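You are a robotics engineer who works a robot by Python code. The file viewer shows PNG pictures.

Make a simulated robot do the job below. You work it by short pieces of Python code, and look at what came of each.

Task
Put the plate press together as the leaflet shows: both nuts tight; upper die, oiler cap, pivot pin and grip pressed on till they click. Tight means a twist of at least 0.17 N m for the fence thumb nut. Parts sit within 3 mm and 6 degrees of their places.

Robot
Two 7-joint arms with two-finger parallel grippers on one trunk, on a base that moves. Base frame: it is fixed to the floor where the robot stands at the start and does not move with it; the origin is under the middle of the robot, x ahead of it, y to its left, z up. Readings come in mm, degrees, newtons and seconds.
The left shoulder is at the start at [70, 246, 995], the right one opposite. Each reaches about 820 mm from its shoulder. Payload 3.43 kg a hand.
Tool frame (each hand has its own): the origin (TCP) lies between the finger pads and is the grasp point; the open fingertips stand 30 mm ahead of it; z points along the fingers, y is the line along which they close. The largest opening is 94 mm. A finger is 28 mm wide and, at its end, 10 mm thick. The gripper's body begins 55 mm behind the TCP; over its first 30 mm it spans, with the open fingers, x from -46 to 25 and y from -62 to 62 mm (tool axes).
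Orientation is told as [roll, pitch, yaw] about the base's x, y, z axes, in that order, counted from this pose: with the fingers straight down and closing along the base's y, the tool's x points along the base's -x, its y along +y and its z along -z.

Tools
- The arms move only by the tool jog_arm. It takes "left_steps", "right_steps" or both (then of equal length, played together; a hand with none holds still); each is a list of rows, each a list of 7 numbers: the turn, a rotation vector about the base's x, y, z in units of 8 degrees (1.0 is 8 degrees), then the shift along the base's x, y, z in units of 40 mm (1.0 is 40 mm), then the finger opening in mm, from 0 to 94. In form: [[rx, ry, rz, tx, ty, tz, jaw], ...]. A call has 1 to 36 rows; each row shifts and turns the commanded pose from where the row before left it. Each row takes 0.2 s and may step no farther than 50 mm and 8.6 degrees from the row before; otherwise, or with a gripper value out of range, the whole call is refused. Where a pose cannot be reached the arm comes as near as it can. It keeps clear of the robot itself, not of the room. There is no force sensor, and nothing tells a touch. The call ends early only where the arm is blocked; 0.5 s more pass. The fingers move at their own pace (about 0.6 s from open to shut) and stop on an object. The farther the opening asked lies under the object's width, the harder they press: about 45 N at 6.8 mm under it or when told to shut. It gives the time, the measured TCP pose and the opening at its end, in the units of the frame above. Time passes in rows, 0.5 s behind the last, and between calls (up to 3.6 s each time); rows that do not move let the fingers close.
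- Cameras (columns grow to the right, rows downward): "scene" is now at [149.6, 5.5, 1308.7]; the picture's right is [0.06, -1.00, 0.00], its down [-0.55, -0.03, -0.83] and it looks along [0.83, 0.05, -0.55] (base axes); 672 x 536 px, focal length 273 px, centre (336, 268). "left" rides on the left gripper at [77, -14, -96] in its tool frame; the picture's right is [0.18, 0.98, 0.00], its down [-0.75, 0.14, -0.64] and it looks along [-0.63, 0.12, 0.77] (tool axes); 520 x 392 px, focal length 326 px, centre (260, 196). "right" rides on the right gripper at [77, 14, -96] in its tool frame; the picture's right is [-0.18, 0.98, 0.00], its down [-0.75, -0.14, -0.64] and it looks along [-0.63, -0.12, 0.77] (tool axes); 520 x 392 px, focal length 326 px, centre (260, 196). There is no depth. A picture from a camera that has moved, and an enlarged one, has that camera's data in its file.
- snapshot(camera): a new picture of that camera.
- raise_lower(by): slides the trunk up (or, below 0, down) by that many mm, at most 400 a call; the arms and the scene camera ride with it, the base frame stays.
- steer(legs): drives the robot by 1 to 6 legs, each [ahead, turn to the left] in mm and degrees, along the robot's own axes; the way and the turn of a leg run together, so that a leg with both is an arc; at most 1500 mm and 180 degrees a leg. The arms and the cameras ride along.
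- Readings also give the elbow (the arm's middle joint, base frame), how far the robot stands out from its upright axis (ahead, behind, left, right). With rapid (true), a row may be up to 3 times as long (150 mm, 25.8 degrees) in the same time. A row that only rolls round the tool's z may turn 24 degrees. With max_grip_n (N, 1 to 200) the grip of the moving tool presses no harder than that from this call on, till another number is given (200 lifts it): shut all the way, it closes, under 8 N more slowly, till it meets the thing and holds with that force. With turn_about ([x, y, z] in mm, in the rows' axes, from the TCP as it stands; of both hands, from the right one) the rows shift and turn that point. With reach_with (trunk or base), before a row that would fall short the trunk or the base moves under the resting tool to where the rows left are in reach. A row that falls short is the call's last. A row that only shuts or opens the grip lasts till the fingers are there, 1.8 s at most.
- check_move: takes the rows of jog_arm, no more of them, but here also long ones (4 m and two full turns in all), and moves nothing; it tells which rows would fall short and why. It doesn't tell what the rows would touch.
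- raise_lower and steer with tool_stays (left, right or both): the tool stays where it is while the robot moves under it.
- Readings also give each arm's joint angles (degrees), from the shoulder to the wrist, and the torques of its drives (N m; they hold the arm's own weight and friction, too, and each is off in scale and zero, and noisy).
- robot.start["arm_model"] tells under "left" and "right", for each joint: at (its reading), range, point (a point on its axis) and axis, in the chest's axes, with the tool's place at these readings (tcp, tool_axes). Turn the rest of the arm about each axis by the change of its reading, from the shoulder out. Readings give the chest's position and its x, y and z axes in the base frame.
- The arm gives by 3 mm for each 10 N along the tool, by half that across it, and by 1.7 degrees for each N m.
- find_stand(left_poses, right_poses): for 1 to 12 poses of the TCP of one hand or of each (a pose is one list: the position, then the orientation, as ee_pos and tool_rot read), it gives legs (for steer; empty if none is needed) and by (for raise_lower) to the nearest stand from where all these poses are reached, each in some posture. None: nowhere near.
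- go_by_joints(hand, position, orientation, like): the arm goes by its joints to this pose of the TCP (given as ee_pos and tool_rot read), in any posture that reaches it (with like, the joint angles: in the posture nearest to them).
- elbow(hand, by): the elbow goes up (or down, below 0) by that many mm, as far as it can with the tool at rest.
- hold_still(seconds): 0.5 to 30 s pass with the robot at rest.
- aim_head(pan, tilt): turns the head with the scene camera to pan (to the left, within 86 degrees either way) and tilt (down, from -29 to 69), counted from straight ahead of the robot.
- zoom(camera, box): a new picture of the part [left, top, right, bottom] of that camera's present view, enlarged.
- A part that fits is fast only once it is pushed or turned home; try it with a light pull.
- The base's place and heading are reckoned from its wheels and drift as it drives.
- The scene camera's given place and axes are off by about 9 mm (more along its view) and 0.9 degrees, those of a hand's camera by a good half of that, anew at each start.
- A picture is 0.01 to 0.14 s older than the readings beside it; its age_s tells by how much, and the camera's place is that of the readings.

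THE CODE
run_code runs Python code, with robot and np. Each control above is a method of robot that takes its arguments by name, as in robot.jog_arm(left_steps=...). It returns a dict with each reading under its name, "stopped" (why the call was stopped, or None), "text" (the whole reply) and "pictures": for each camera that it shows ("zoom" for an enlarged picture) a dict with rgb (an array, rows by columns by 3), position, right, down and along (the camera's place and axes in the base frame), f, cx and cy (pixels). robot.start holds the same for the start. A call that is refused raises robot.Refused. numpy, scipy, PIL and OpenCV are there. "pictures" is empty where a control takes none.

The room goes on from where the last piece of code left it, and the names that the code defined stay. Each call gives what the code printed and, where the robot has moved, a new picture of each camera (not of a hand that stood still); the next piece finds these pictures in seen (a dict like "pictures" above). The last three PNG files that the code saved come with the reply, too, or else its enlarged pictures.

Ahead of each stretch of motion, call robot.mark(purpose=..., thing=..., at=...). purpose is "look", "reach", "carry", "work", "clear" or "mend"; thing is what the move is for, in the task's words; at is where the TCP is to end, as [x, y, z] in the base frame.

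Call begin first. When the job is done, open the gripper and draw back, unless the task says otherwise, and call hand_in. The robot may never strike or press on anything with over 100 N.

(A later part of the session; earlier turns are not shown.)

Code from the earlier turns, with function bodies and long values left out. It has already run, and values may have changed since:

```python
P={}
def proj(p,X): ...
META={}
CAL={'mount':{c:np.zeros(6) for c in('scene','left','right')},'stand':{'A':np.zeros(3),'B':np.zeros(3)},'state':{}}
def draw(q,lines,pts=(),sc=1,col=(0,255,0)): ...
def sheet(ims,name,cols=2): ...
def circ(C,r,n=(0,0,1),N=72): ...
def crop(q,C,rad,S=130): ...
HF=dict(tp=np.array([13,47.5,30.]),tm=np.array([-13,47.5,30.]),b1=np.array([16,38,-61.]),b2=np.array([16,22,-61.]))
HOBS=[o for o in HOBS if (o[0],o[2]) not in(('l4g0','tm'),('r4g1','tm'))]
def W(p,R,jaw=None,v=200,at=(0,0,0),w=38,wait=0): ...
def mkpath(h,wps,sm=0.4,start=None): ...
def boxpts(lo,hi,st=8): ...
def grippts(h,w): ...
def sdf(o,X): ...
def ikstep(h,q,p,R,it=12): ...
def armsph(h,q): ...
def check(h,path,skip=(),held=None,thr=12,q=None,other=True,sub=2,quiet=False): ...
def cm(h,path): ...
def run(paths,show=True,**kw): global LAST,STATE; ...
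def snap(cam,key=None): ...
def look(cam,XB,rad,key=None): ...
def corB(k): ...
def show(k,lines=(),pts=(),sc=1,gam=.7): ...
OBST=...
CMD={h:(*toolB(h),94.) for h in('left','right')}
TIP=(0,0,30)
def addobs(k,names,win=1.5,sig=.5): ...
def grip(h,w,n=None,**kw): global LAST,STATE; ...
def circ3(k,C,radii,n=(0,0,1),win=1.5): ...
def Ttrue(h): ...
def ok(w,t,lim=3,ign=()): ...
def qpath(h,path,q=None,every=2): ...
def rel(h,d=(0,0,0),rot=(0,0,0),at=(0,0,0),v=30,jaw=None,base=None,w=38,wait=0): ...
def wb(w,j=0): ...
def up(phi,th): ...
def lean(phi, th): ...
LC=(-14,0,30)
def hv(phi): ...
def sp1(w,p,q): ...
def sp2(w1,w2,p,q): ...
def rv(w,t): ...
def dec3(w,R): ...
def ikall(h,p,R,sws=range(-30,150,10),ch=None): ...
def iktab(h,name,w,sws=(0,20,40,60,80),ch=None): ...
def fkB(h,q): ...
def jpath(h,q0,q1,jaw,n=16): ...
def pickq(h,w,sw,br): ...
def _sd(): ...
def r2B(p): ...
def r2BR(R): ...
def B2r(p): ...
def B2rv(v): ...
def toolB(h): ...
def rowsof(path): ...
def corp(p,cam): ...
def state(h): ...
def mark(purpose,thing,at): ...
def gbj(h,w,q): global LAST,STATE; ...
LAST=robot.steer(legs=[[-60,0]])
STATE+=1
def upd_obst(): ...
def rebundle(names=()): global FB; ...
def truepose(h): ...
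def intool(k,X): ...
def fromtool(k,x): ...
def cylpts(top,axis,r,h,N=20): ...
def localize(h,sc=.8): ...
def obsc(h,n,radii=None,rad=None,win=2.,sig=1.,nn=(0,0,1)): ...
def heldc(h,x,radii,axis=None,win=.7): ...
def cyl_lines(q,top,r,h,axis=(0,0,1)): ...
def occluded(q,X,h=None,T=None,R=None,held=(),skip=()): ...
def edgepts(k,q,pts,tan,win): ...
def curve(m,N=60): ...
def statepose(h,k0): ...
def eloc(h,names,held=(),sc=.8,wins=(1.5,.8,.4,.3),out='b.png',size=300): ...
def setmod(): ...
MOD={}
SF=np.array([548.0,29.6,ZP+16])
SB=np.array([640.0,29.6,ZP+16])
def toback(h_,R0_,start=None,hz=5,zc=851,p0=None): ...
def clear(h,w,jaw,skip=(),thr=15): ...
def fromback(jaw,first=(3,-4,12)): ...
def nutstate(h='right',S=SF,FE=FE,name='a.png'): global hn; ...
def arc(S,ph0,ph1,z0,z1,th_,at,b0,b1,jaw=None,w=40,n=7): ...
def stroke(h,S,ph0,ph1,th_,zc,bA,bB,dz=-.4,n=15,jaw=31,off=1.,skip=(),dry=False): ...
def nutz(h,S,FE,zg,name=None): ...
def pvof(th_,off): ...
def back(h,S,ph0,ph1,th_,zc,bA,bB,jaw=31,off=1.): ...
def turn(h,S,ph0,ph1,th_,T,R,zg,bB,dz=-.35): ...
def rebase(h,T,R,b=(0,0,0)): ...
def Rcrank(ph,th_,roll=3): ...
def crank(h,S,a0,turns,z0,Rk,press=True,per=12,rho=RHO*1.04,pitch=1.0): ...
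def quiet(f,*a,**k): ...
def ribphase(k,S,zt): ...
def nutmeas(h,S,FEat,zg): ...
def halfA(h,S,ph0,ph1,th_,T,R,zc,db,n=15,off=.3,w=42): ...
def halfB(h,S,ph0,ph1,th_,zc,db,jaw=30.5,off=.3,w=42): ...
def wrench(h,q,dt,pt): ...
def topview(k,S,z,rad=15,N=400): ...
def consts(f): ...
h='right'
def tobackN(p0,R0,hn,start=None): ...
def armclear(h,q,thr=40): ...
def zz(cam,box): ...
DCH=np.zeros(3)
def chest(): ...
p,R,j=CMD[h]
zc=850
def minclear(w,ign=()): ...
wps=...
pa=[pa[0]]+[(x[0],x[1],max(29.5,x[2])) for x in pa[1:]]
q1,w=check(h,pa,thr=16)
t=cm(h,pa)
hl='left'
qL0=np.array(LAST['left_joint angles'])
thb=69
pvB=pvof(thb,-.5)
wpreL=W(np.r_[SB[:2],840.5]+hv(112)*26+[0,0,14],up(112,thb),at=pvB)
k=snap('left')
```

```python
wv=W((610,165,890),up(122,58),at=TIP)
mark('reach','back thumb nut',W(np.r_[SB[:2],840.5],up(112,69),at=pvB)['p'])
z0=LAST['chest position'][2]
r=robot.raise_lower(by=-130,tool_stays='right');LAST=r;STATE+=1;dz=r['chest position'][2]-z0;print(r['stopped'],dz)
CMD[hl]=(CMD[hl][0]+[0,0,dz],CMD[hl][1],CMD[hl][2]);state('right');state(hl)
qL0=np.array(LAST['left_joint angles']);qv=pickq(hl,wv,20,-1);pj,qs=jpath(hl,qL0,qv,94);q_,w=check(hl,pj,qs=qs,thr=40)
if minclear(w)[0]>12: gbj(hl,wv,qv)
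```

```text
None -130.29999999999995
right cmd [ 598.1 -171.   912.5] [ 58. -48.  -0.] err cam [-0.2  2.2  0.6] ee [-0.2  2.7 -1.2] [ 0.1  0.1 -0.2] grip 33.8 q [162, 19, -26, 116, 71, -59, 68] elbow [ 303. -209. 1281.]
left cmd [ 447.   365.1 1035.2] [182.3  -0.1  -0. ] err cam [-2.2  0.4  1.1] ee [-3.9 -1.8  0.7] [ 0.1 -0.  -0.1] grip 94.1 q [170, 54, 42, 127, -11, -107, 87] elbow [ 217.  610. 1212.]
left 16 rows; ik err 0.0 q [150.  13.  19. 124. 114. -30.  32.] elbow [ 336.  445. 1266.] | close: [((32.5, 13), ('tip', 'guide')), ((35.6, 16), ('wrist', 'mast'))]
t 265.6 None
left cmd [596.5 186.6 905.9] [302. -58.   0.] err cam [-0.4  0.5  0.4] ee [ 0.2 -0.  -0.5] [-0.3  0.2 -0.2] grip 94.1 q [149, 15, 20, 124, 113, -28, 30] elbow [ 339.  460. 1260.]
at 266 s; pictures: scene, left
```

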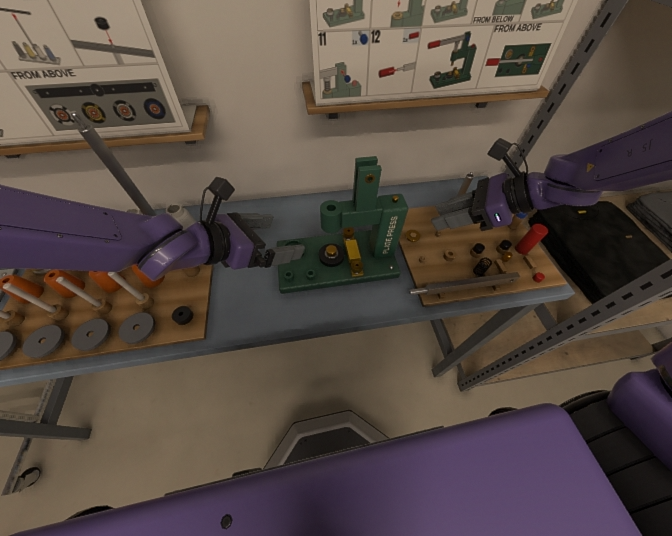

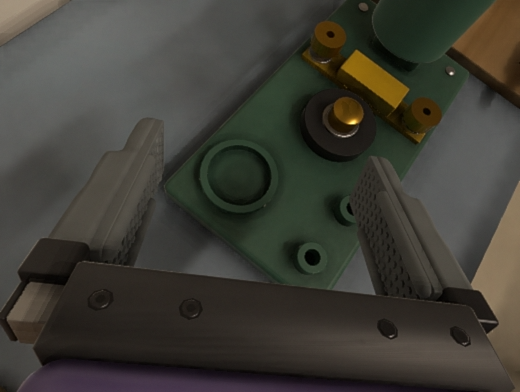

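```python
T,R=eloc(hl,['boss0','ring0','ring1','sock10','sock11','screwB','screw0','guideB'],out='b.png')
ims=[]
for S_,zg in ((SF,843.9),(SB,848.3)):
    k=look(hl,np.r_[S_[:2],zg-5],22);q=corB(k);C2,r2,sc_=circ3(k,np.r_[S_[:2],zg],[12.28,3.36],win=1.5);o=q['position'];d=C2-o;s=((S_[:2]-o[:2])@d[:2])/(d[:2]@d[:2]);print(C2,r2,o+s*d)
    ims.append(show(k,lines=cyl_lines(q,np.r_[S_[:2],zg],12.3,15),sc=1.2))
sheet(ims,'a.png')
```

```text
left eloc true-cmd [-1.39  0.81 -0.03] [-0.06  0.23 -0.15] prior chi2 14.2 {'boss0': (40, 0.04), 'ring0': (59, 0.06), 'ring1': (59, 0.07), 'sock10': (59, 0.12), 'sock11': (52, 0.08), 'screwB': (59, 0.08), 'screw0': (59, 0.05), 'guideB': (25, 0.22)}
[548.19  30.11 843.9 ] [12.22  3.32] [548.08  29.58 843.4 ]
[639.7   30.44 848.3 ] [12.22  3.3 ] [639.91  29.58 847.51]
at 266 s; pictures: b.png, a.png
```

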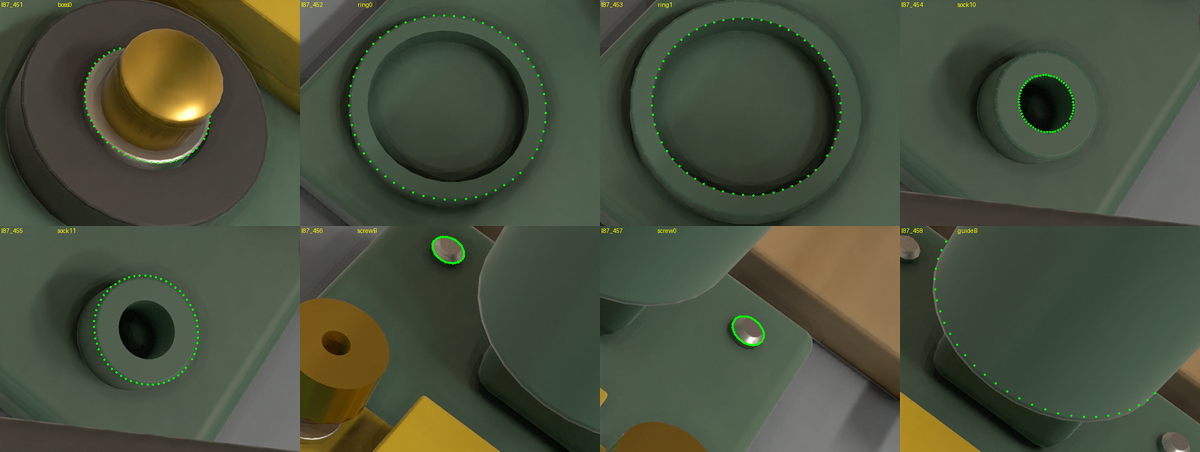

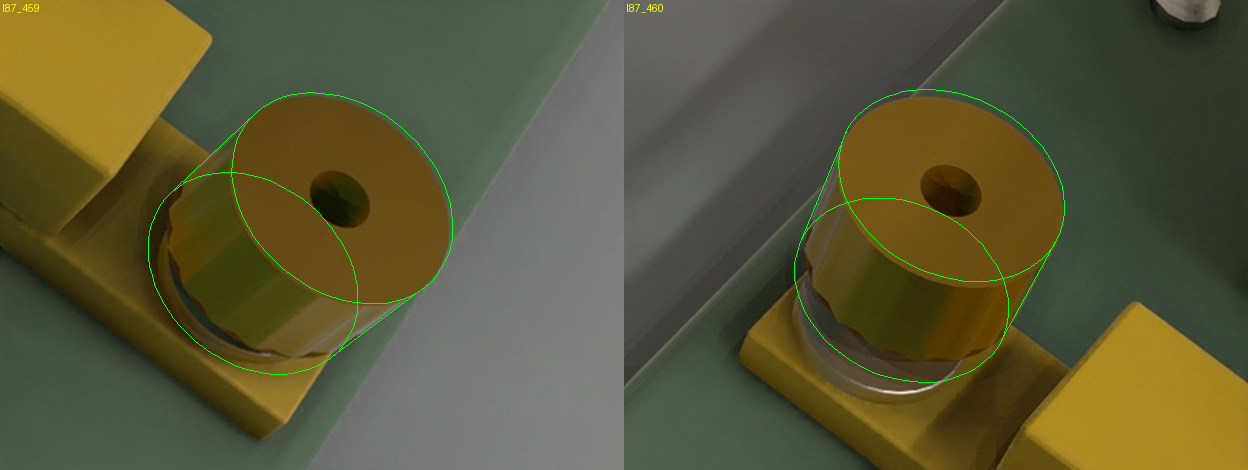

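```python
OBST['nutB']=('c',640,29.6,12.3,833,847.8);OBST['nutF']=('c',548,29.6,12.3,828,843.6)
b=T-CMD[hl][0];thb=71;pvB=pvof(thb,-1.2);ZC=840.5;PH0,PH1=120,59
pi=mkpath(hl,[W(np.r_[SB[:2],ZC]+hv(118)*75+[0,0,22]-b,up(119,68),36,at=pvB,v=130),W(np.r_[SB[:2],ZC]+hv(PH0)*12+[0,0,3]-b,up(PH0,thb),34,at=pvB,v=70)])
q2,w=check(hl,pi,thr=20);t=cm(hl,pi)
w0=W(np.r_[SB[:2],ZC],up(PH0,thb),at=pvB)
ps=mkpath(hl,arc(SB,PH0,PH1,ZC,ZC,thb,pvB,[0,0,0],[0,0,0],30,n=6),start=wb(w0,30));q3,w3=check(hl,ps,q=q2,thr=30,skip=('nutB','studB','washB'));qpath(hl,ps,q2,2)
if ok(w,t,lim=4,ign=('fenceBlk','nutB')):
    run({hl:pi})
```

```text
left 10 rows; ik err 0.3 q [129.   0.  31. 108. 144. -43.  11.] elbow [ 413.  380. 1195.] | close: [((4.4, 10), ('tip', 'fenceBlk')), ((5.8, 10), ('tip', 'nutB')), ((7.8, 6), ('tip', 'ldieP')), ((8.9, 7), ('fing', 'ldieP')), ((10.2, 9), ('body', 'guide')), ((10.3, 10), ('fing', 'fenceBlk')), ((16.2, 10), ('conn', 'sock2')), ((16.6, 8), ('tip', 'dringP')), ((17.0, 10), ('tip', 'studB')), ((17.4, 9), ('fing', 'dringP')), ((17.4, 10), ('tip', 'fenceP')), ((17.7, 10), ('conn', 'ring')), ((17.9, 10), ('tip', 'washB')), ((18.4, 10), ('cam', 'guide')), ((18.5, 10), ('fing', 'nutB')), ((18.7, 7), ('tip', 'boss')), ((19.8, 8), ('fing', 'boss'))]
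every row is in reach
left 10 rows; ik err 0.3 q [  97.  -10.   31.   37.   71. -103.   98.] elbow [ 457.  331. 1043.] | close: [((1.4, 2), ('tip', 'fenceBlk')), ((7.3, 4), ('fing', 'fenceBlk')), ((7.6, 4), ('fing', 'ldieP')), ((10.6, 1), ('body', 'guide')), ((11.0, 1), ('cam', 'guide')), ((12.4, 1), ('conn', 'dringP')), ((12.6, 5), ('conn', 'ring')), ((13.0, 8), ('fing', 'dringP')), ((13.5, 1), ('body', 'ldieP')), ((14.2, 7), ('fore', 'mast')), ((14.4, 1), ('tip', 'fenceP')), ((14.6, 10), ('tip', 'dringP')), ((17.6, 1), ('conn', 'sock2')), ((17.6, 5), ('fing', 'boss')), ((18.6, 10), ('tip', 'plate')), ((19.5, 1), ('conn', 'plate')), ((20.3, 4), ('fing', 'fenceP')), ((21.5, 1), ('fing', 'guide')), ((22.8, 1), ('body', 'boss')), ((23.2, 1), ('body', 'beam')), ((23.3, 1), ('tip', 'column')), ((23.4, 1), ('conn', 'ldieP')), ((23.9, 7), ('tip', 'boss')), ((24.0, 4), ('body', 'dringP')), ((24.3, 1), ('conn', 'boss')), ((24.4, 1), ('fing', 'plate')), ((24.9, 7), ('tip', 'ldieP')), ((27.1, 2), ('conn', 'sock1')), ((29.3, 8), ('body', 'ring'))]
2 [631.  50. 864.] [293. -71.   0.] [125.   2.  32. 102. 125. -40.  21.] [ 424.  390. 1178.] 0
4 [637.  52. 864.] [277. -71.   0.] [121.   2.  30.  90.  92. -48.  50.] [ 434.  390. 1159.] 0
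6 [643.  52. 864.] [262. -71.  -0.] [115.  -2.  28.  75.  79. -67.  69.] [ 445.  372. 1132.] 0
8 [649.  50. 864.] [246. -71.   0.] [105.  -6.  29.  53.  72. -89.  87.] [ 456.  349. 1082.] 0
10 [652.  49. 864.] [239. -71.  -0.] [  97.  -10.   31.   37.   71. -103.   98.] [ 457.  331. 1043.] 0
t 268.0 chest z 1033.9
left cmd [624.1  58.8 866.5] [300. -71.  -0.] err cam [-0.8  0.1  1. ] ee [-1.2 -1.5  0.9] [ 0.   0.1 -0.2] grip 34.3 q [129, 0, 31, 108, 144, -43, 11] elbow [ 415.  379. 1194.]
at 268 s; pictures: scene, left
```

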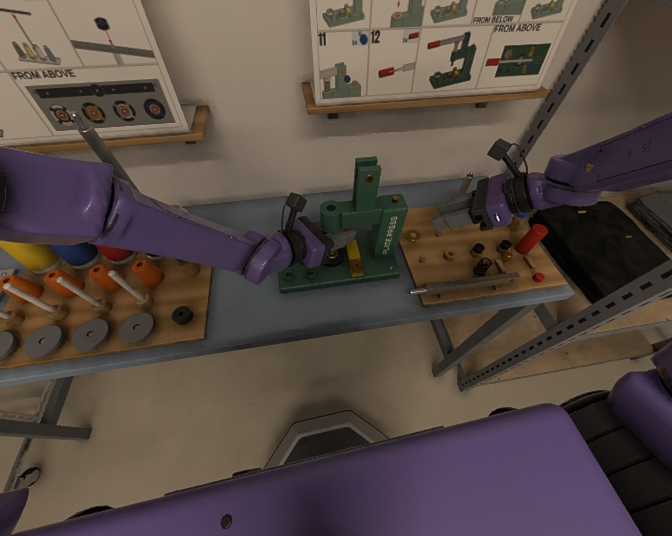

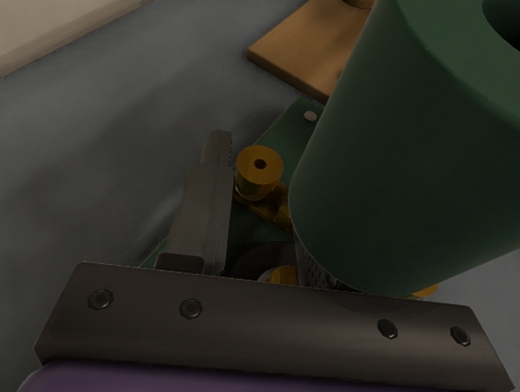

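```python
MOD['nutB0']=('c',np.array([640,29.6,847.7]),3.33);MOD['nutB1']=('c',np.array([640,29.6,847.7]),12.26);MOD['nutF1']=('c',np.array([548,29.6,843.6]),12.26);MOD['nutF0']=('c',np.array([548,29.6,843.6]),3.33)
T,R=eloc(hl,['screwB','guideB','guide1','guide0','nutB0','nutB1'],out='b.png')
for sw in (8,14,20,26):
    qs_=pickq(hl,w0,sw,-1);q3,w3=quiet(check,hl,ps,q=qs_,thr=60,skip=('nutB','studB','washB'));print(sw,qs_.round(),armsph(hl,qs_)[0][1].round(),q3.round(),[(k,v) for k,v in w3.items() if k[1]=='mast'])
```

```text
left eloc true-cmd [-2.18  0.69  0.69] [ 0.18  0.14 -0.1 ] prior chi2 16.7 {'screwB': (30, 0.17), 'guideB': (24, 0.08), 'guide1': (7, 0.03), 'guide0': (7, 0.06), 'nutB0': (59, 0.03), 'nutB1': (59, 0.04)}
8 [134. -14.  24. 106. 149. -53.  28.] [ 393.  312. 1208.] [  99.  -14.   20.   37.   84. -107.   97.] [(('fore', 'mast'), (35.5, 7))]
14 [132.  -9.  26. 106. 147. -49.  22.] [ 402.  334. 1204.] [  98.  -12.   24.   37.   79. -106.   97.] [(('fore', 'mast'), (27.4, 7))]
20 [129.  -5.  29. 106. 146. -46.  16.] [ 411.  355. 1197.] [  98.  -11.   28.   37.   74. -104.   97.] [(('fore', 'mast'), (19.9, 7))]
26 [127.  -0.  32. 106. 145. -42.  10.] [ 418.  376. 1188.] [  97.  -10.   32.   37.   70. -103.   98.] [(('fore', 'mast'), (13.0, 7))]
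at 268 s; pictures: b.png
```

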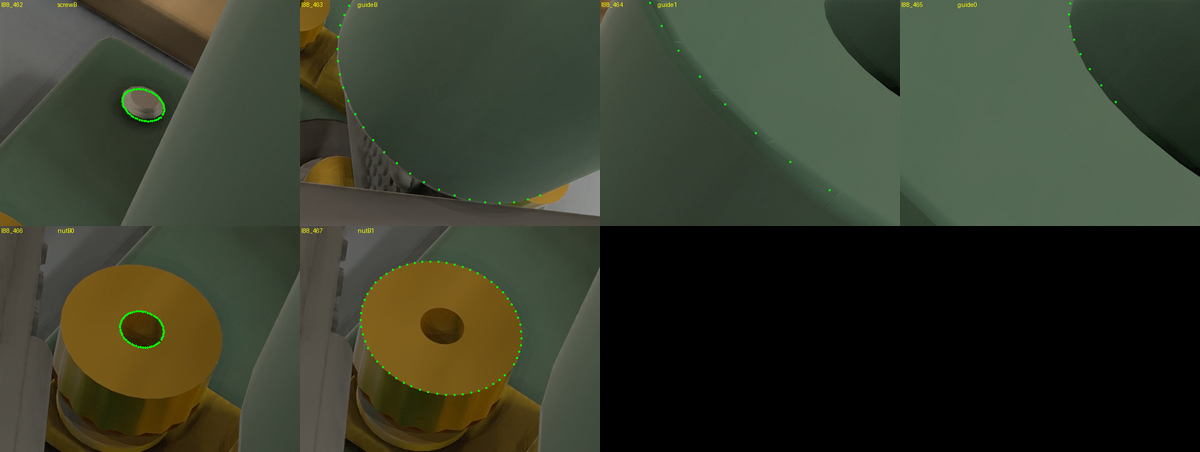

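```python
r=robot.elbow(hand='left',by=13);LAST=r;STATE+=1;print(r['stopped']);state(hl)
FL0=['screwB','guideB','guide1','guide0']
T,R=eloc(hl,FL0+['nutB0','nutB1'],out=None);b=T-CMD[hl][0]
pi=mkpath(hl,[W(w0['p']-b,w0['R'],31,v=30)]);q2,w=check(hl,pi,thr=10,skip=('nutB',))
q3,w3=check(hl,ps,q=q2,thr=40,skip=[k for k in OBST if k!='mast'])
```

```text
None
left cmd [624.1  58.8 866.5] [300. -71.  -0.] err cam [-1.3 -1.1  2.6] ee [-0.7 -2.2  0.6] [-0.   0.1 -0.2] grip 34.3 q [132, -5, 28, 108, 145, -47, 18] elbow [ 404.  357. 1204.]
left eloc true-cmd [-2.55 -0.03  1.05] [ 0.15  0.13 -0.09] prior chi2 22.7 {'screwB': (34, 0.15), 'guideB': (24, 0.08), 'guide1': (8, 0.01), 'guide0': (11, 0.08), 'nutB0': (59, 0.07), 'nutB1': (59, 0.04)}
left 5 rows; ik err 0.1 q [129.  -6.  29. 105. 145. -46.  18.] elbow [ 409.  351. 1196.] | close: [((1.1, 4), ('tip', 'fenceBlk')), ((6.2, 5), ('fing', 'fenceBlk')), ((9.3, 4), ('fing', 'ldieP'))]
left 10 rows; ik err 0.2 q [  97.  -12.   27.   36.   76. -105.   98.] elbow [ 454.  326. 1043.] | close: [((21.7, 7), ('fore', 'mast'))]
at 269 s; pictures: scene, 910_zoom.png, 911_zoom.png, 912_zoom.png
```

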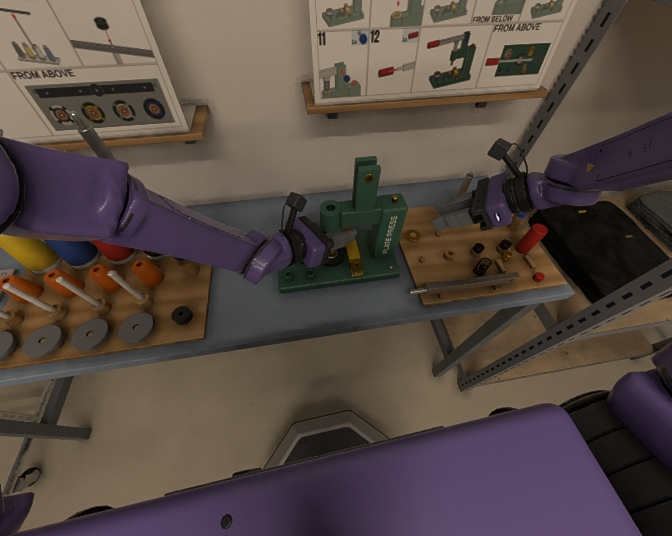

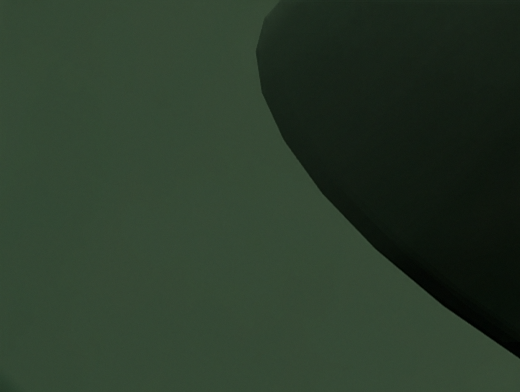

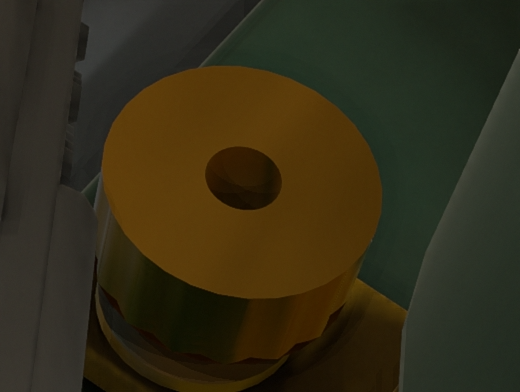

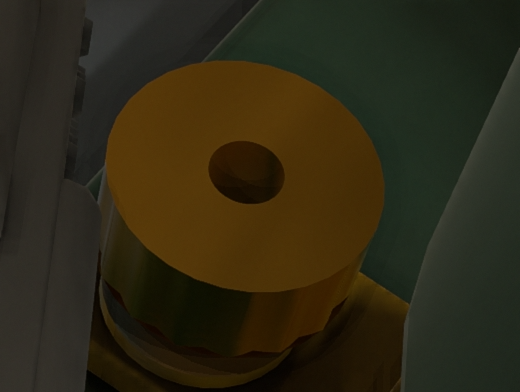

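```python
w0=W(np.r_[SB[:2],841.6],up(PH0,thb),at=pvB)
run({hl:mkpath(hl,[W(w0['p']-b,w0['R'],31,v=30)])},show=False)
T,R=eloc(hl,FL0+['nutB0','nutB1'],out='b.png');print('pivot',T+R@pvB)
T,R,za,zs,k=nutmeas(hl,SB,FL0,847.7);print('pivot',T+R@pvB,za,zs)
```

```text
guide0 hidden
left eloc true-cmd [-1.69  1.02 -1.28] [ 0.14  0.13 -0.07] prior chi2 17.6 {'screwB': (40, 0.12), 'guideB': (22, 0.11), 'guide1': (3, 0.1), 'nutB0': (59, 0.03), 'nutB1': (59, 0.03)}
pivot [640.79  30.69 839.2 ]
pivot [641.19  30.47 839.22] 848.2468012117494 848.0771934884001
at 270 s; pictures: scene, left, b.png
```

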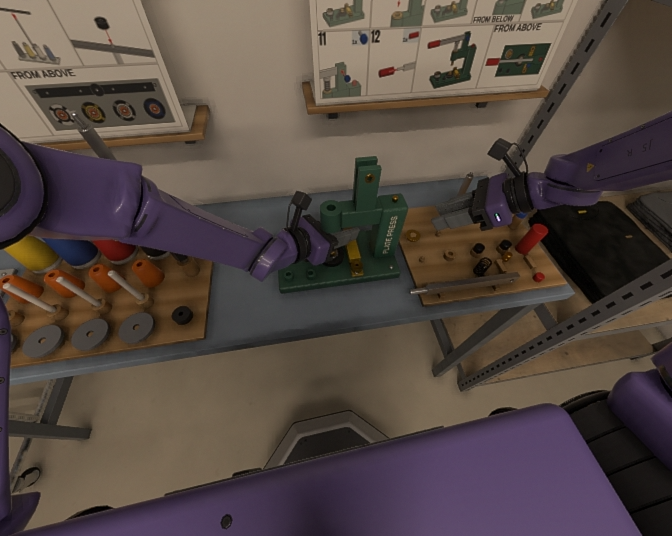

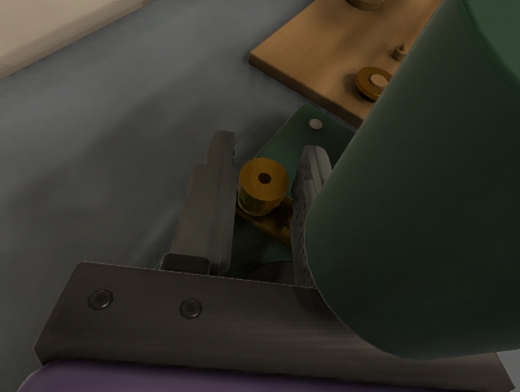

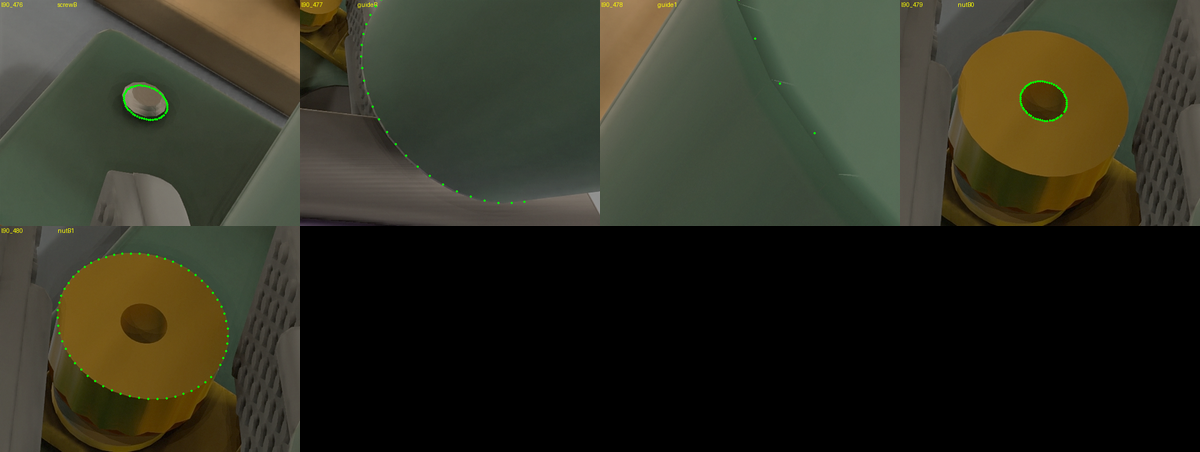

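```python
mark('work','back thumb nut',w0['p'])
T,R=quiet(eloc,hl,FL0+['nutB0','nutB1'],out=None)
tq0=np.array(LAST['left_joint torques'])
r=halfA(hl,SB,PH0,90,thb,T,R,841.6,[0,0,0],n=15,off=-1.2,w=35);state(hl)
FL1=['screwB','guideB','screw0','nutF0','nutF1','boss0']
T,R,za,zs,k=nutmeas(hl,SB,FL1,847.8);print('pivot',T+R@pvB,za,zs,np.array(LAST['left_joint torques']))
T,R=eloc(hl,FL1+['nutB0','nutB1'],out='b.png');print('pivot',T+R@pvB)
```

```text
left cmd [640.   52.2 864.5] [270. -71.  -0.] err cam [ 2.  -0.3  1.1] ee [ 0.4 -1.   0.2] [-0.   0.5 -0.2] grip 21.8 q [121, -5, 23, 83, 93, -62, 61] elbow [ 432.  360. 1160.]
pivot [639.52  30.01 841.43] 847.4700260693378 847.1346161415415 [19.28  3.26  3.97 -7.    1.01 -0.24 -0.2 ]
nutF0 hidden
boss0 hidden
left eloc true-cmd [-0.01  0.32  0.33] [ 0.26  0.35 -0.16] prior chi2 28.2 {'screwB': (59, 0.23), 'guideB': (16, 0.2), 'screw0': (35, 0.14), 'nutF1': (24, 0.18), 'nutB0': (59, 0.09), 'nutB1': (24, 0.04)}
pivot [639.78  30.02 841.74]
at 273 s; pictures: scene, left, b.png
```

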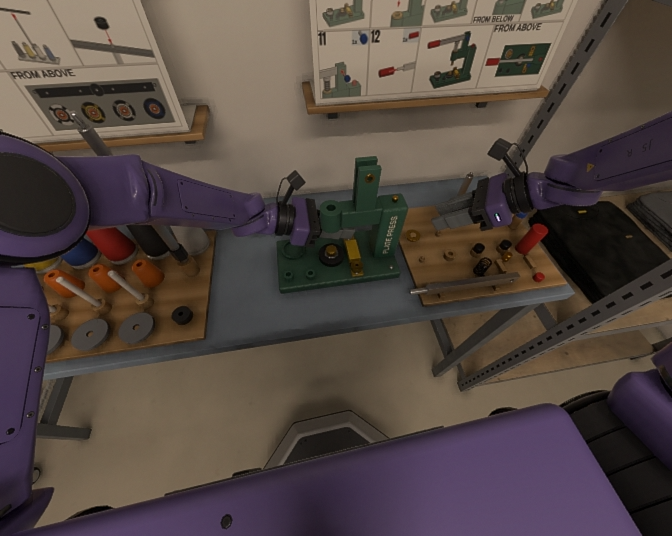

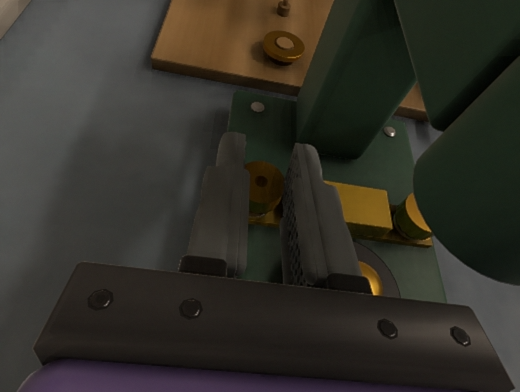

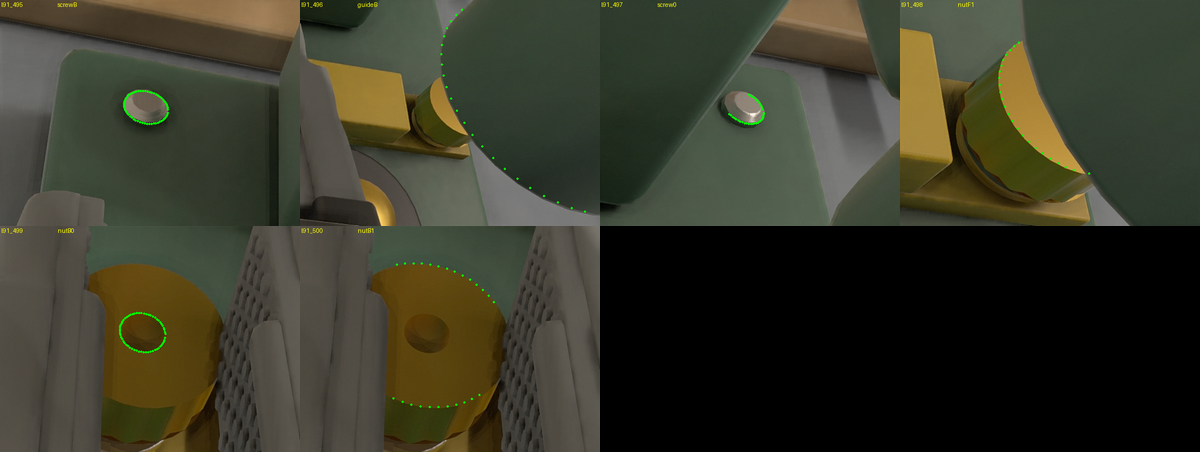

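```python
ps=mkpath(hl,arc(SB,90,PH1,841.5,841.3,thb,pvB,[0,0,0],[0,0,0],0,w=35,n=3),sm=.3);q3,w3=check(hl,ps,thr=30,skip=[k for k in OBST if k not in('mast','wall','ledge2','cones')]);t=cm(hl,ps)
if ok(w3,t,lim=12):
    run({hl:ps},show=False);state(hl);print(np.array(LAST['left_joint torques']))
    FL2=['screwB','guideB','screw0','nutF0','nutF1','boss0']
    T,R,za,zs,k=nutmeas(hl,SB,FL2,847.7);print('pivot',T+R@pvB,za,zs)
    T,R=eloc(hl,FL2+['nutB0','nutB1'],out='b.png');print('pivot',T+R@pvB)
```

```text
left 6 rows; ik err 0.1 q [  99.  -12.   25.   37.   78. -105.   97.] elbow [ 456.  325. 1048.] | close: [((24.5, 3), ('fore', 'mast'))]
every row is in reach
left cmd [651.6  49.  864.3] [239. -71.   0.] err cam [ 0.5 -0.4  2.4] ee [ 1.3 -0.7  1. ] [0.3 0.4 0.3] grip 21.7 q [98, -12, 26, 36, 77, -105, 98] elbow [ 459.  325. 1043.]
[20.34  1.22  3.16 -7.47  0.92  0.57 -0.22]
pivot [640.27  30.52 842.48] 847.5739963098706 847.784550065705
screw0 hidden
left eloc true-cmd [0.48 0.71 1.46] [0.37 0.17 0.21] prior chi2 22.2 {'screwB': (33, 0.2), 'guideB': (13, 0.15), 'nutF0': (59, 0.03), 'nutF1': (59, 0.06), 'boss0': (25, 0.05), 'nutB0': (59, 0.02), 'nutB1': (25, 0.05)}
pivot [640.48  30.41 842.67]
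at 274 s; pictures: scene, left, b.png
```

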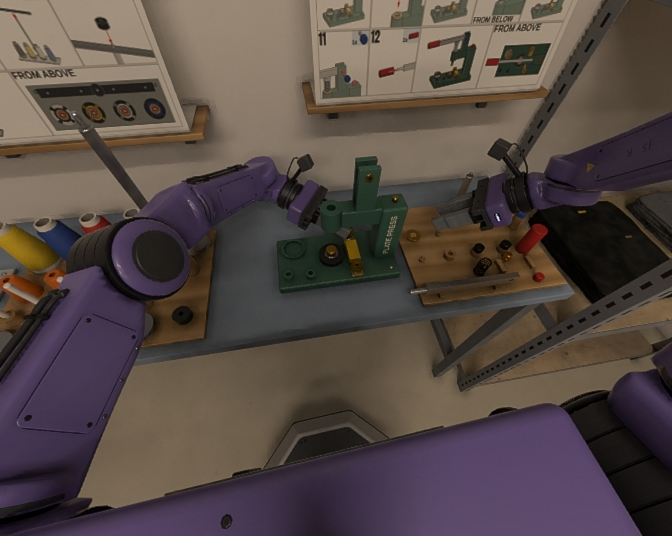

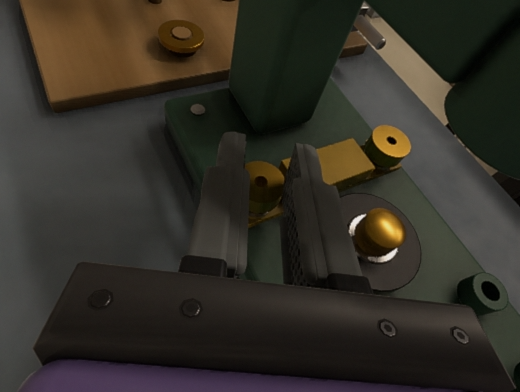

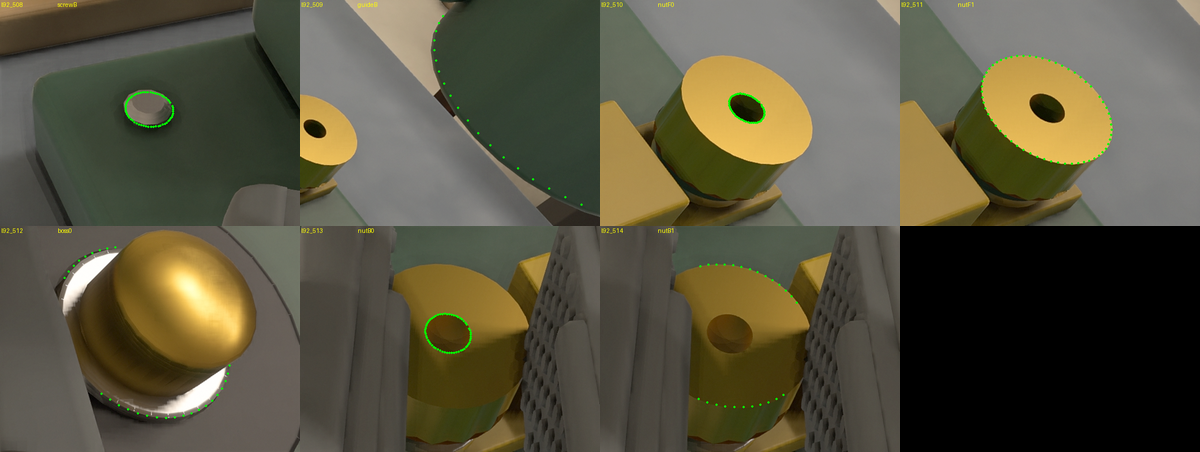

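```python
dbL=[.2,.4,.6]
r=halfB(hl,SB,PH0,PH1,thb,841.9,dbL,jaw=30.5,off=-1.2,w=42);state(hl)
FL0=['screwB','guideB','guide1']
T,R,za,zs,k=nutmeas(hl,SB,FL0,847.7);print('pivot',T+R@pvB,za,zs)
T,R=eloc(hl,FL0+['nutB0','nutB1'],out='b.png');print('pivot',T+R@pvB)
```

```text
left cmd [628.7  49.2 864.9] [300. -71.   0.] err cam [ 2.  -0.4  0.3] ee [ 0.6 -1.3 -0.2] [-0.2 -0.   0.2] grip 30.5 q [128, -2, 31, 106, 145, -43, 12] elbow [ 415.  366. 1188.]
pivot [639.99  29.83 841.56] 847.0401764269851 847.34885354661
left eloc true-cmd [0.28 0.24 0.16] [-0.03 -0.01  0.15] prior chi2 7.0 {'screwB': (30, 0.22), 'guideB': (23, 0.1), 'guide1': (9, 0.07), 'nutB0': (59, 0.02), 'nutB1': (50, 0.02)}
pivot [640.34  29.86 842.07]
at 277 s; pictures: scene, left, b.png
```

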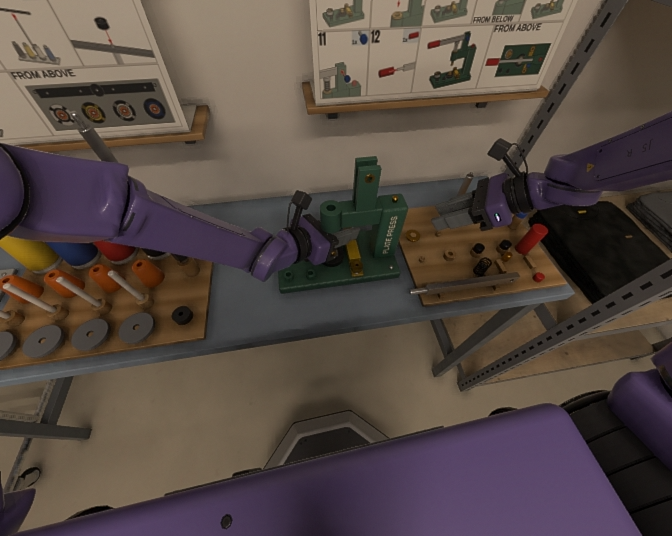

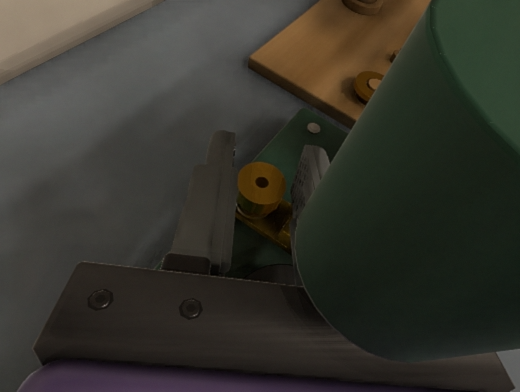

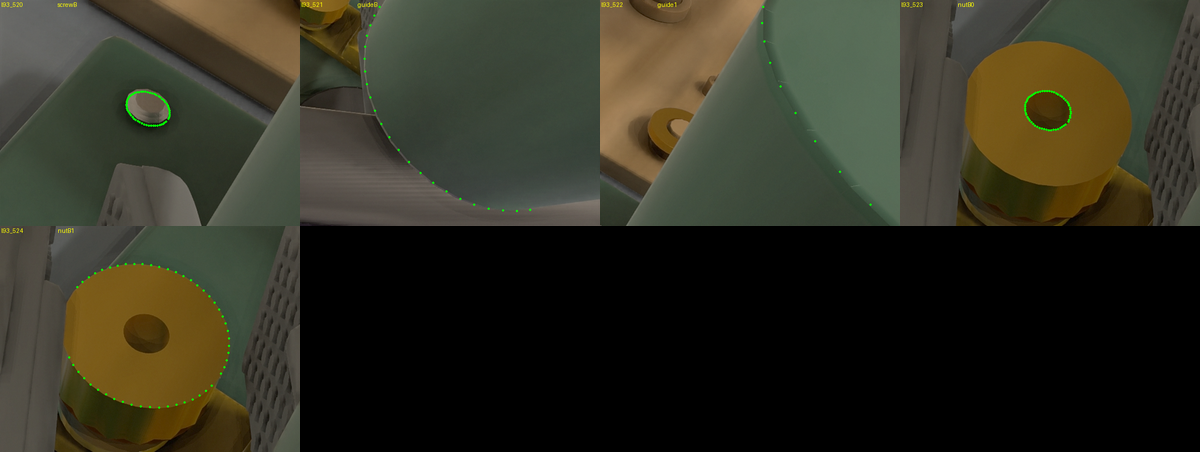

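```python
FL0=['screwB','guideB','guide1','bwash0']
ZN=847.5;HIST=[]
def setnut(z):
    MOD['nutB0']=('c',np.array([640,29.6,z]),3.33);MOD['nutB1']=('c',np.array([640,29.6,z]),12.26)
def cycleL(T,R,zc,zc2,n=15,ph0=120,ph1=59,db=(.2,.4,.6),ret=True,w=42):
    h='left';pv=pvB;rebase(h,T,R);p,Rc,j=CMD[h];w0=W(np.r_[SB[:2],zc],up(ph0,thb),at=pv);path=[CMD[h]];pv2=pv;z1=zc
    if np.linalg.norm(w0['p']-p)>.9: path+=[(w0['p'],w0['R'],j),(w0['p'],w0['R'],j)]
    else: z1=(p+Rc@pv)[2];pv2=Rc.T@(np.r_[SB[:2],z1]-p)
    st=(path[-1][0],path[-1][1],0.);a=mkpath(h,arc(SB,ph0,ph1,z1,z1-.3,thb,pv2,[0,0,0],db,w=w,n=5),sm=.3,start=st);path+=a
    if ret:
        e=a[-1];b_=mkpath(h,[W(e[0],e[1],30.5,wait=.05)]+arc(SB,ph1,ph0,z1-.3,zc2,thb,pv,db,[0,0,0],30.5,w=w,n=5),sm=.3,start=e)
        path+=[(e[0],e[1],0.),(e[0],e[1],30.5)]+[(x[0],x[1],30.5) for x in b_[1:]]
    q_,w_=quiet(check,h,path,thr=40,skip=[k for k in OBST if k not in('mast','wall','ledge2','cones')],other=False);mc=minclear(w_)
    if mc[0]<10: print('too close',mc);return None
    r=run({h:path},show=False,max_grip_n=n);r['mc']=mc[0];r['rows']=len(path);return r
def measL():
    global ZN
    T,R,za,zs,k=nutmeas('left',SB,FL0,ZN);setnut(ZN);T2,R2=quiet(eloc,'left',FL0+['nutB0','nutB1'],out=None);return T2,R2,za,zs,T+R@pvB,k
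def strokes(N,n=15):
    global ZN
    for i in range(N):
        T,R,za,zs,pv0,k=measL();ZN=.75*ZN+.25*(za+zs)/2;HIST.append((za,zs))
        print(len(HIST),'t',LAST['time'],'nut z %.2f %.2f est %.2f'%(za,zs,ZN),'pivot',(T+R@pvB).round(1),pv0.round(1),'elbow',r2B(LAST['left_elbow']).round(),end=' ')
        zc=max(840.6,ZN-6);r=cycleL(T,R,zc,max(840.6,ZN-6.2),n=n)
        if r is None or r['stopped']: print('stop');return False
        ZN-=.17;print('mast',r['mc'],r['rows'])
    return True
strokes(4)
T,R,za,zs,pv0,k=measL();print(za,zs,(T+R@pvB).round(1));sheet([show(k,sc=1.3)],'a.png')
```

```text
1 t 276.9 nut z 847.06 847.42 est 847.44 pivot [640.3  29.9 841.8] [640.1  29.9 841.7] elbow [ 415.  366. 1188.] mast 13.8 23
2 t 282.6 nut z 848.26 848.11 est 847.50 pivot [640.   29.7 841.8] [639.9  29.3 842.4] elbow [ 422.  388. 1183.] too close (8.0, ('fore', 'mast'))
stop
848.6823838113855 848.1423934047725 [640.   29.7 841.9]
at 283 s; pictures: scene, a.png
```

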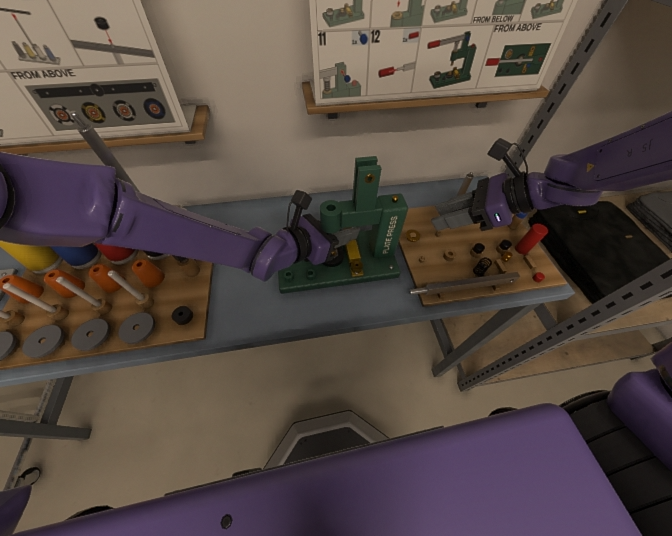

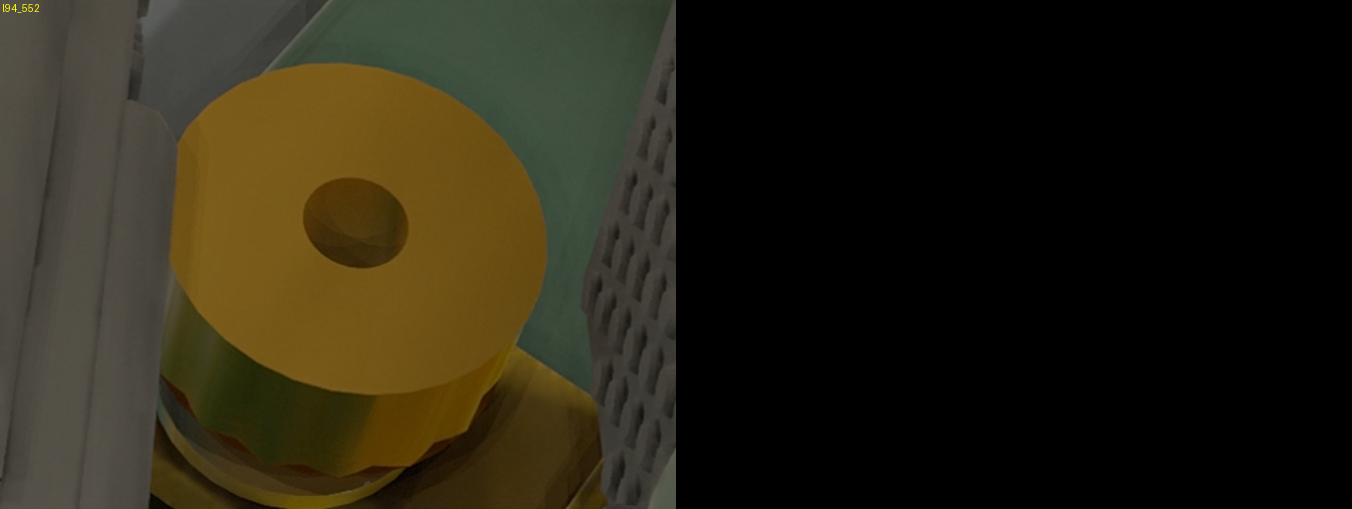

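```python
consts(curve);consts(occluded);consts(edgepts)
k=look(hl,[634,24,832],34);q=corB(k)
sheet([show(k,lines=[circ([640,29.6,828.0],10.05),circ([640,29.6,826],10.05),[[652,17.7,826.1],[652,41.7,826.1],[619.6,41.7,826.1],[619.6,41.7,839.1],[619.6,17.7,839.1]]],sc=2,gam=.5)],'a.png',cols=1)
```

```text
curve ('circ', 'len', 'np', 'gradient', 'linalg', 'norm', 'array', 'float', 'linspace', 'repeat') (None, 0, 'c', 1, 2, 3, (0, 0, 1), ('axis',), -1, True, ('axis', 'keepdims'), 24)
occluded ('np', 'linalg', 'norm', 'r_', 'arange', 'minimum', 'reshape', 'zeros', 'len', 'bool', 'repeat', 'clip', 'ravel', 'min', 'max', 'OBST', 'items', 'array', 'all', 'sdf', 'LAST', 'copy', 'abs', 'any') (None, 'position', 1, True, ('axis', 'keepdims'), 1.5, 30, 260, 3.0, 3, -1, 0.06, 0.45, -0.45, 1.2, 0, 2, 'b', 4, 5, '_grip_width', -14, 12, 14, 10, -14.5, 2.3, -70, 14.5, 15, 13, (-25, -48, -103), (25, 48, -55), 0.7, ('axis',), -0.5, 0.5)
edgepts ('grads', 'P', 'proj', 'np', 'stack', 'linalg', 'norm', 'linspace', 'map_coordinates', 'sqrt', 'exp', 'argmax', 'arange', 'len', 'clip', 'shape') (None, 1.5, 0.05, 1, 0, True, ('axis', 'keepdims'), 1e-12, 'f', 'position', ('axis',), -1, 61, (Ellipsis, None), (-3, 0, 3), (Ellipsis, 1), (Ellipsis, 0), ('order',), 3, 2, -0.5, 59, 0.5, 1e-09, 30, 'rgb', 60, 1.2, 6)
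at 283 s; pictures: a.png
```

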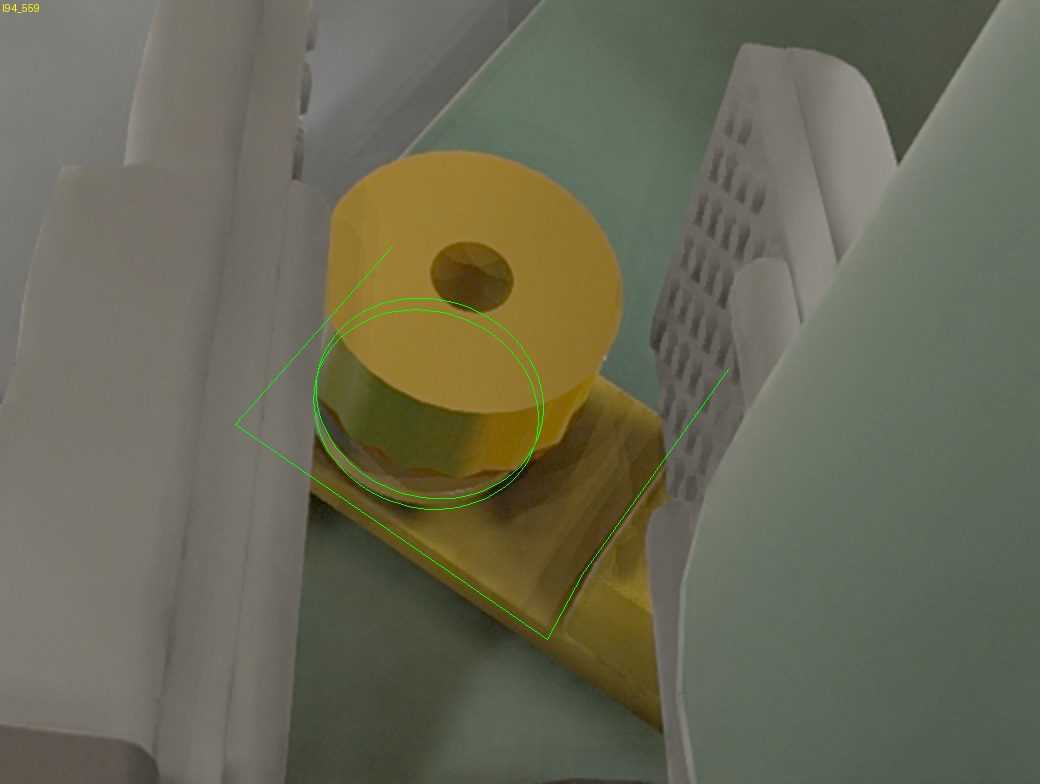

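```python
CROPS=[]
def mastc():
    h='left';p,Rc,j=CMD[h];ps=mkpath(h,arc(SB,120,59,841,841,thb,pvB,[0,0,0],[0,0,0],30,n=5),sm=.3);q_,w_=quiet(check,h,ps,thr=60,skip=[k for k in OBST if k!='mast'],other=False);return minclear(w_)[0]
def strokes(N,n=15):
    global ZN,LAST,STATE
    for i in range(N):
        if mastc()<13:
            e0=r2B(LAST['left_elbow']);r=robot.elbow(hand='left',by=float(min(34,max(12,1213-e0[2]))));LAST=r;STATE+=1;print('elbow',e0.round(),r2B(LAST['left_elbow']).round(),r['stopped'])
        T,R,za,zs,pv0,k=measL();ZN=.85*ZN+.15*(za+zs)/2;HIST.append((za,zs));CROPS.append(draw(crop(corB(look('left',[640,29.6,836],20)),np.array([640,29.6,836]),18,260),[]))
        print(len(HIST),'t',LAST['time'],'nut z %.2f %.2f est %.2f'%(za,zs,ZN),'pivot',(T+R@pvB).round(1),pv0.round(1),'elbow',r2B(LAST['left_elbow']).round(),end=' ')
        zc=max(840.6,ZN-6);r=cycleL(T,R,zc,max(840.6,ZN-6.2),n=n)
        if r is None or r['stopped']: print('stop');return False
        ZN-=.17;print('mast',r['mc'],r['rows'])
    return True
ZN=847.5;HIST=HIST[:1]+HIST[:1]
strokes(6)
sheet(CROPS,'a.png',cols=4)
```

```text
elbow [ 422.  388. 1183.] [ 392.  314. 1207.] None
3 t 283.6 nut z 848.29 847.01 est 847.52 pivot [640.3  28.7 841.8] [640.4  27.9 841.5] elbow [ 392.  314. 1207.] mast 34.9 25
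4 t 290.1 nut z 848.45 847.47 est 847.44 pivot [639.9  30.8 842.1] [639.9  30.2 842.4] elbow [ 402.  340. 1203.] mast 22.8 25
5 t 296.2 nut z 847.00 846.75 est 847.21 pivot [640.   29.  841.7] [639.9  28.9 841.4] elbow [ 411.  357. 1195.] mast 17.5 23
elbow [ 420.  378. 1186.] [ 404.  345. 1200.] None
6 t 302.9 nut z 847.57 846.57 est 847.05 pivot [639.5  29.5 839.9] [639.9  29.  839.6] elbow [ 404.  345. 1200.] mast 21.7 25
7 t 309.3 nut z 846.53 846.59 est 846.83 pivot [640.6  30.1 842.5] [640.4  30.1 842.4] elbow [ 410.  366. 1192.] mast 16.5 25
elbow [ 420.  379. 1183.] [ 400.  333. 1203.] None
8 t 316.4 nut z 847.64 847.51 est 846.80 pivot [640.1  30.  839.6] [640.1  29.6 840.1] elbow [ 400.  333. 1203.] mast 24.9 25
at 323 s; pictures: scene, a.png
```

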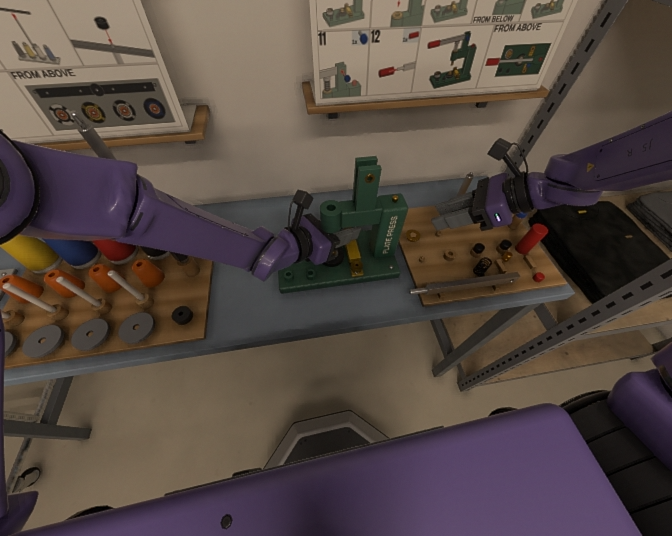

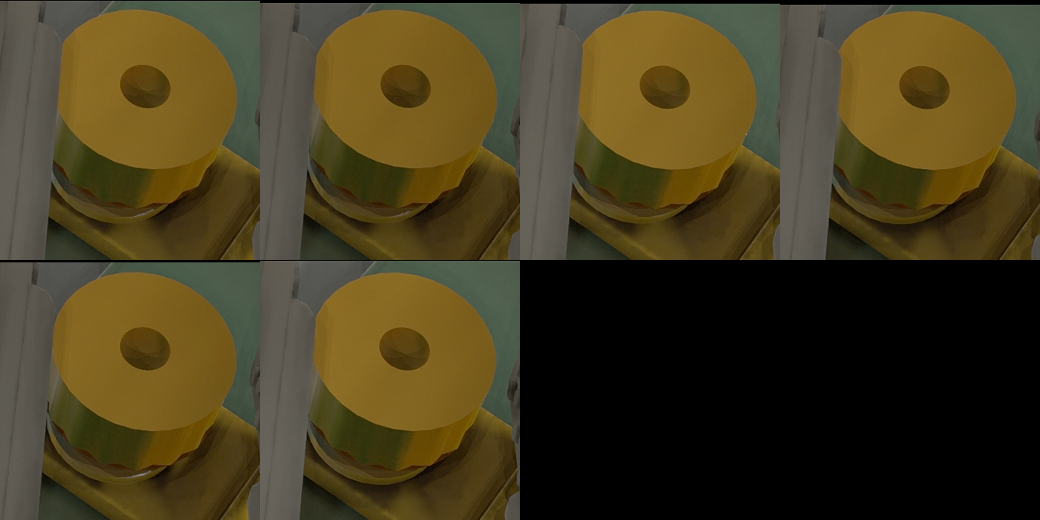

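```python
T,R,za,zs,pv0,k=measL();kk=look('left',[640,29.6,836],20)
ks=[k_ for k_ in P if k_.startswith('l') and k_ in META and META[k_][0]=='left']
sel=[]
for k_ in ks:
    try: q=corB(k_)
    except Exception as e: continue
    d=np.linalg.norm(q['position']-[640,29.6,836]);hw_=196/q['f']*d;uv=proj(q,np.array([640,29.6,836.]))
    if 17<hw_<23 and abs(uv[0]-260)<40 and abs(uv[1]-196)<40: sel.append(k_)
print(sel)
ims=[]
for k_ in sel[-7:]:
    q=corB(k_);C2,r2,sc_=circ3(k_,[640,29.6,847],[12.28,3.36],win=1.5);print(k_,C2.round(2),r2.round(2),q['position'].round(1))
    ims.append(draw(crop(q,C2-[0,0,15],13,420),[]))
sheet([ims[i] for i in (0,2,4,6)],'a.png',cols=2)
```

```text
['l95_572', 'l96_585', 'l97_598', 'l99_604', 'l99_611', 'l100_624', 'l102_637', 'l103_643', 'l103_650']
l97_598 [640.01  29.47 847.  ] [12.29  3.35] [611.5 115.4 978.8]
l99_604 [639.98  29.65 847.  ] [12.28  3.36] [611.3 115.7 977.2]
l99_611 [640.    29.63 847.  ] [12.29  3.35] [611.3 115.7 977.2]
l100_624 [639.93  29.69 847.  ] [12.26  3.35] [612.3 116.6 979.7]
l102_637 [639.9   29.86 847.  ] [12.27  3.35] [611.7 116.5 976.7]
l103_643 [639.87  29.94 847.  ] [12.26  3.35] [611.4 114.1 979.6]
l103_650 [639.89  29.93 847.  ] [12.26  3.34] [611.4 114.1 979.6]
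at 323 s; pictures: a.png
```

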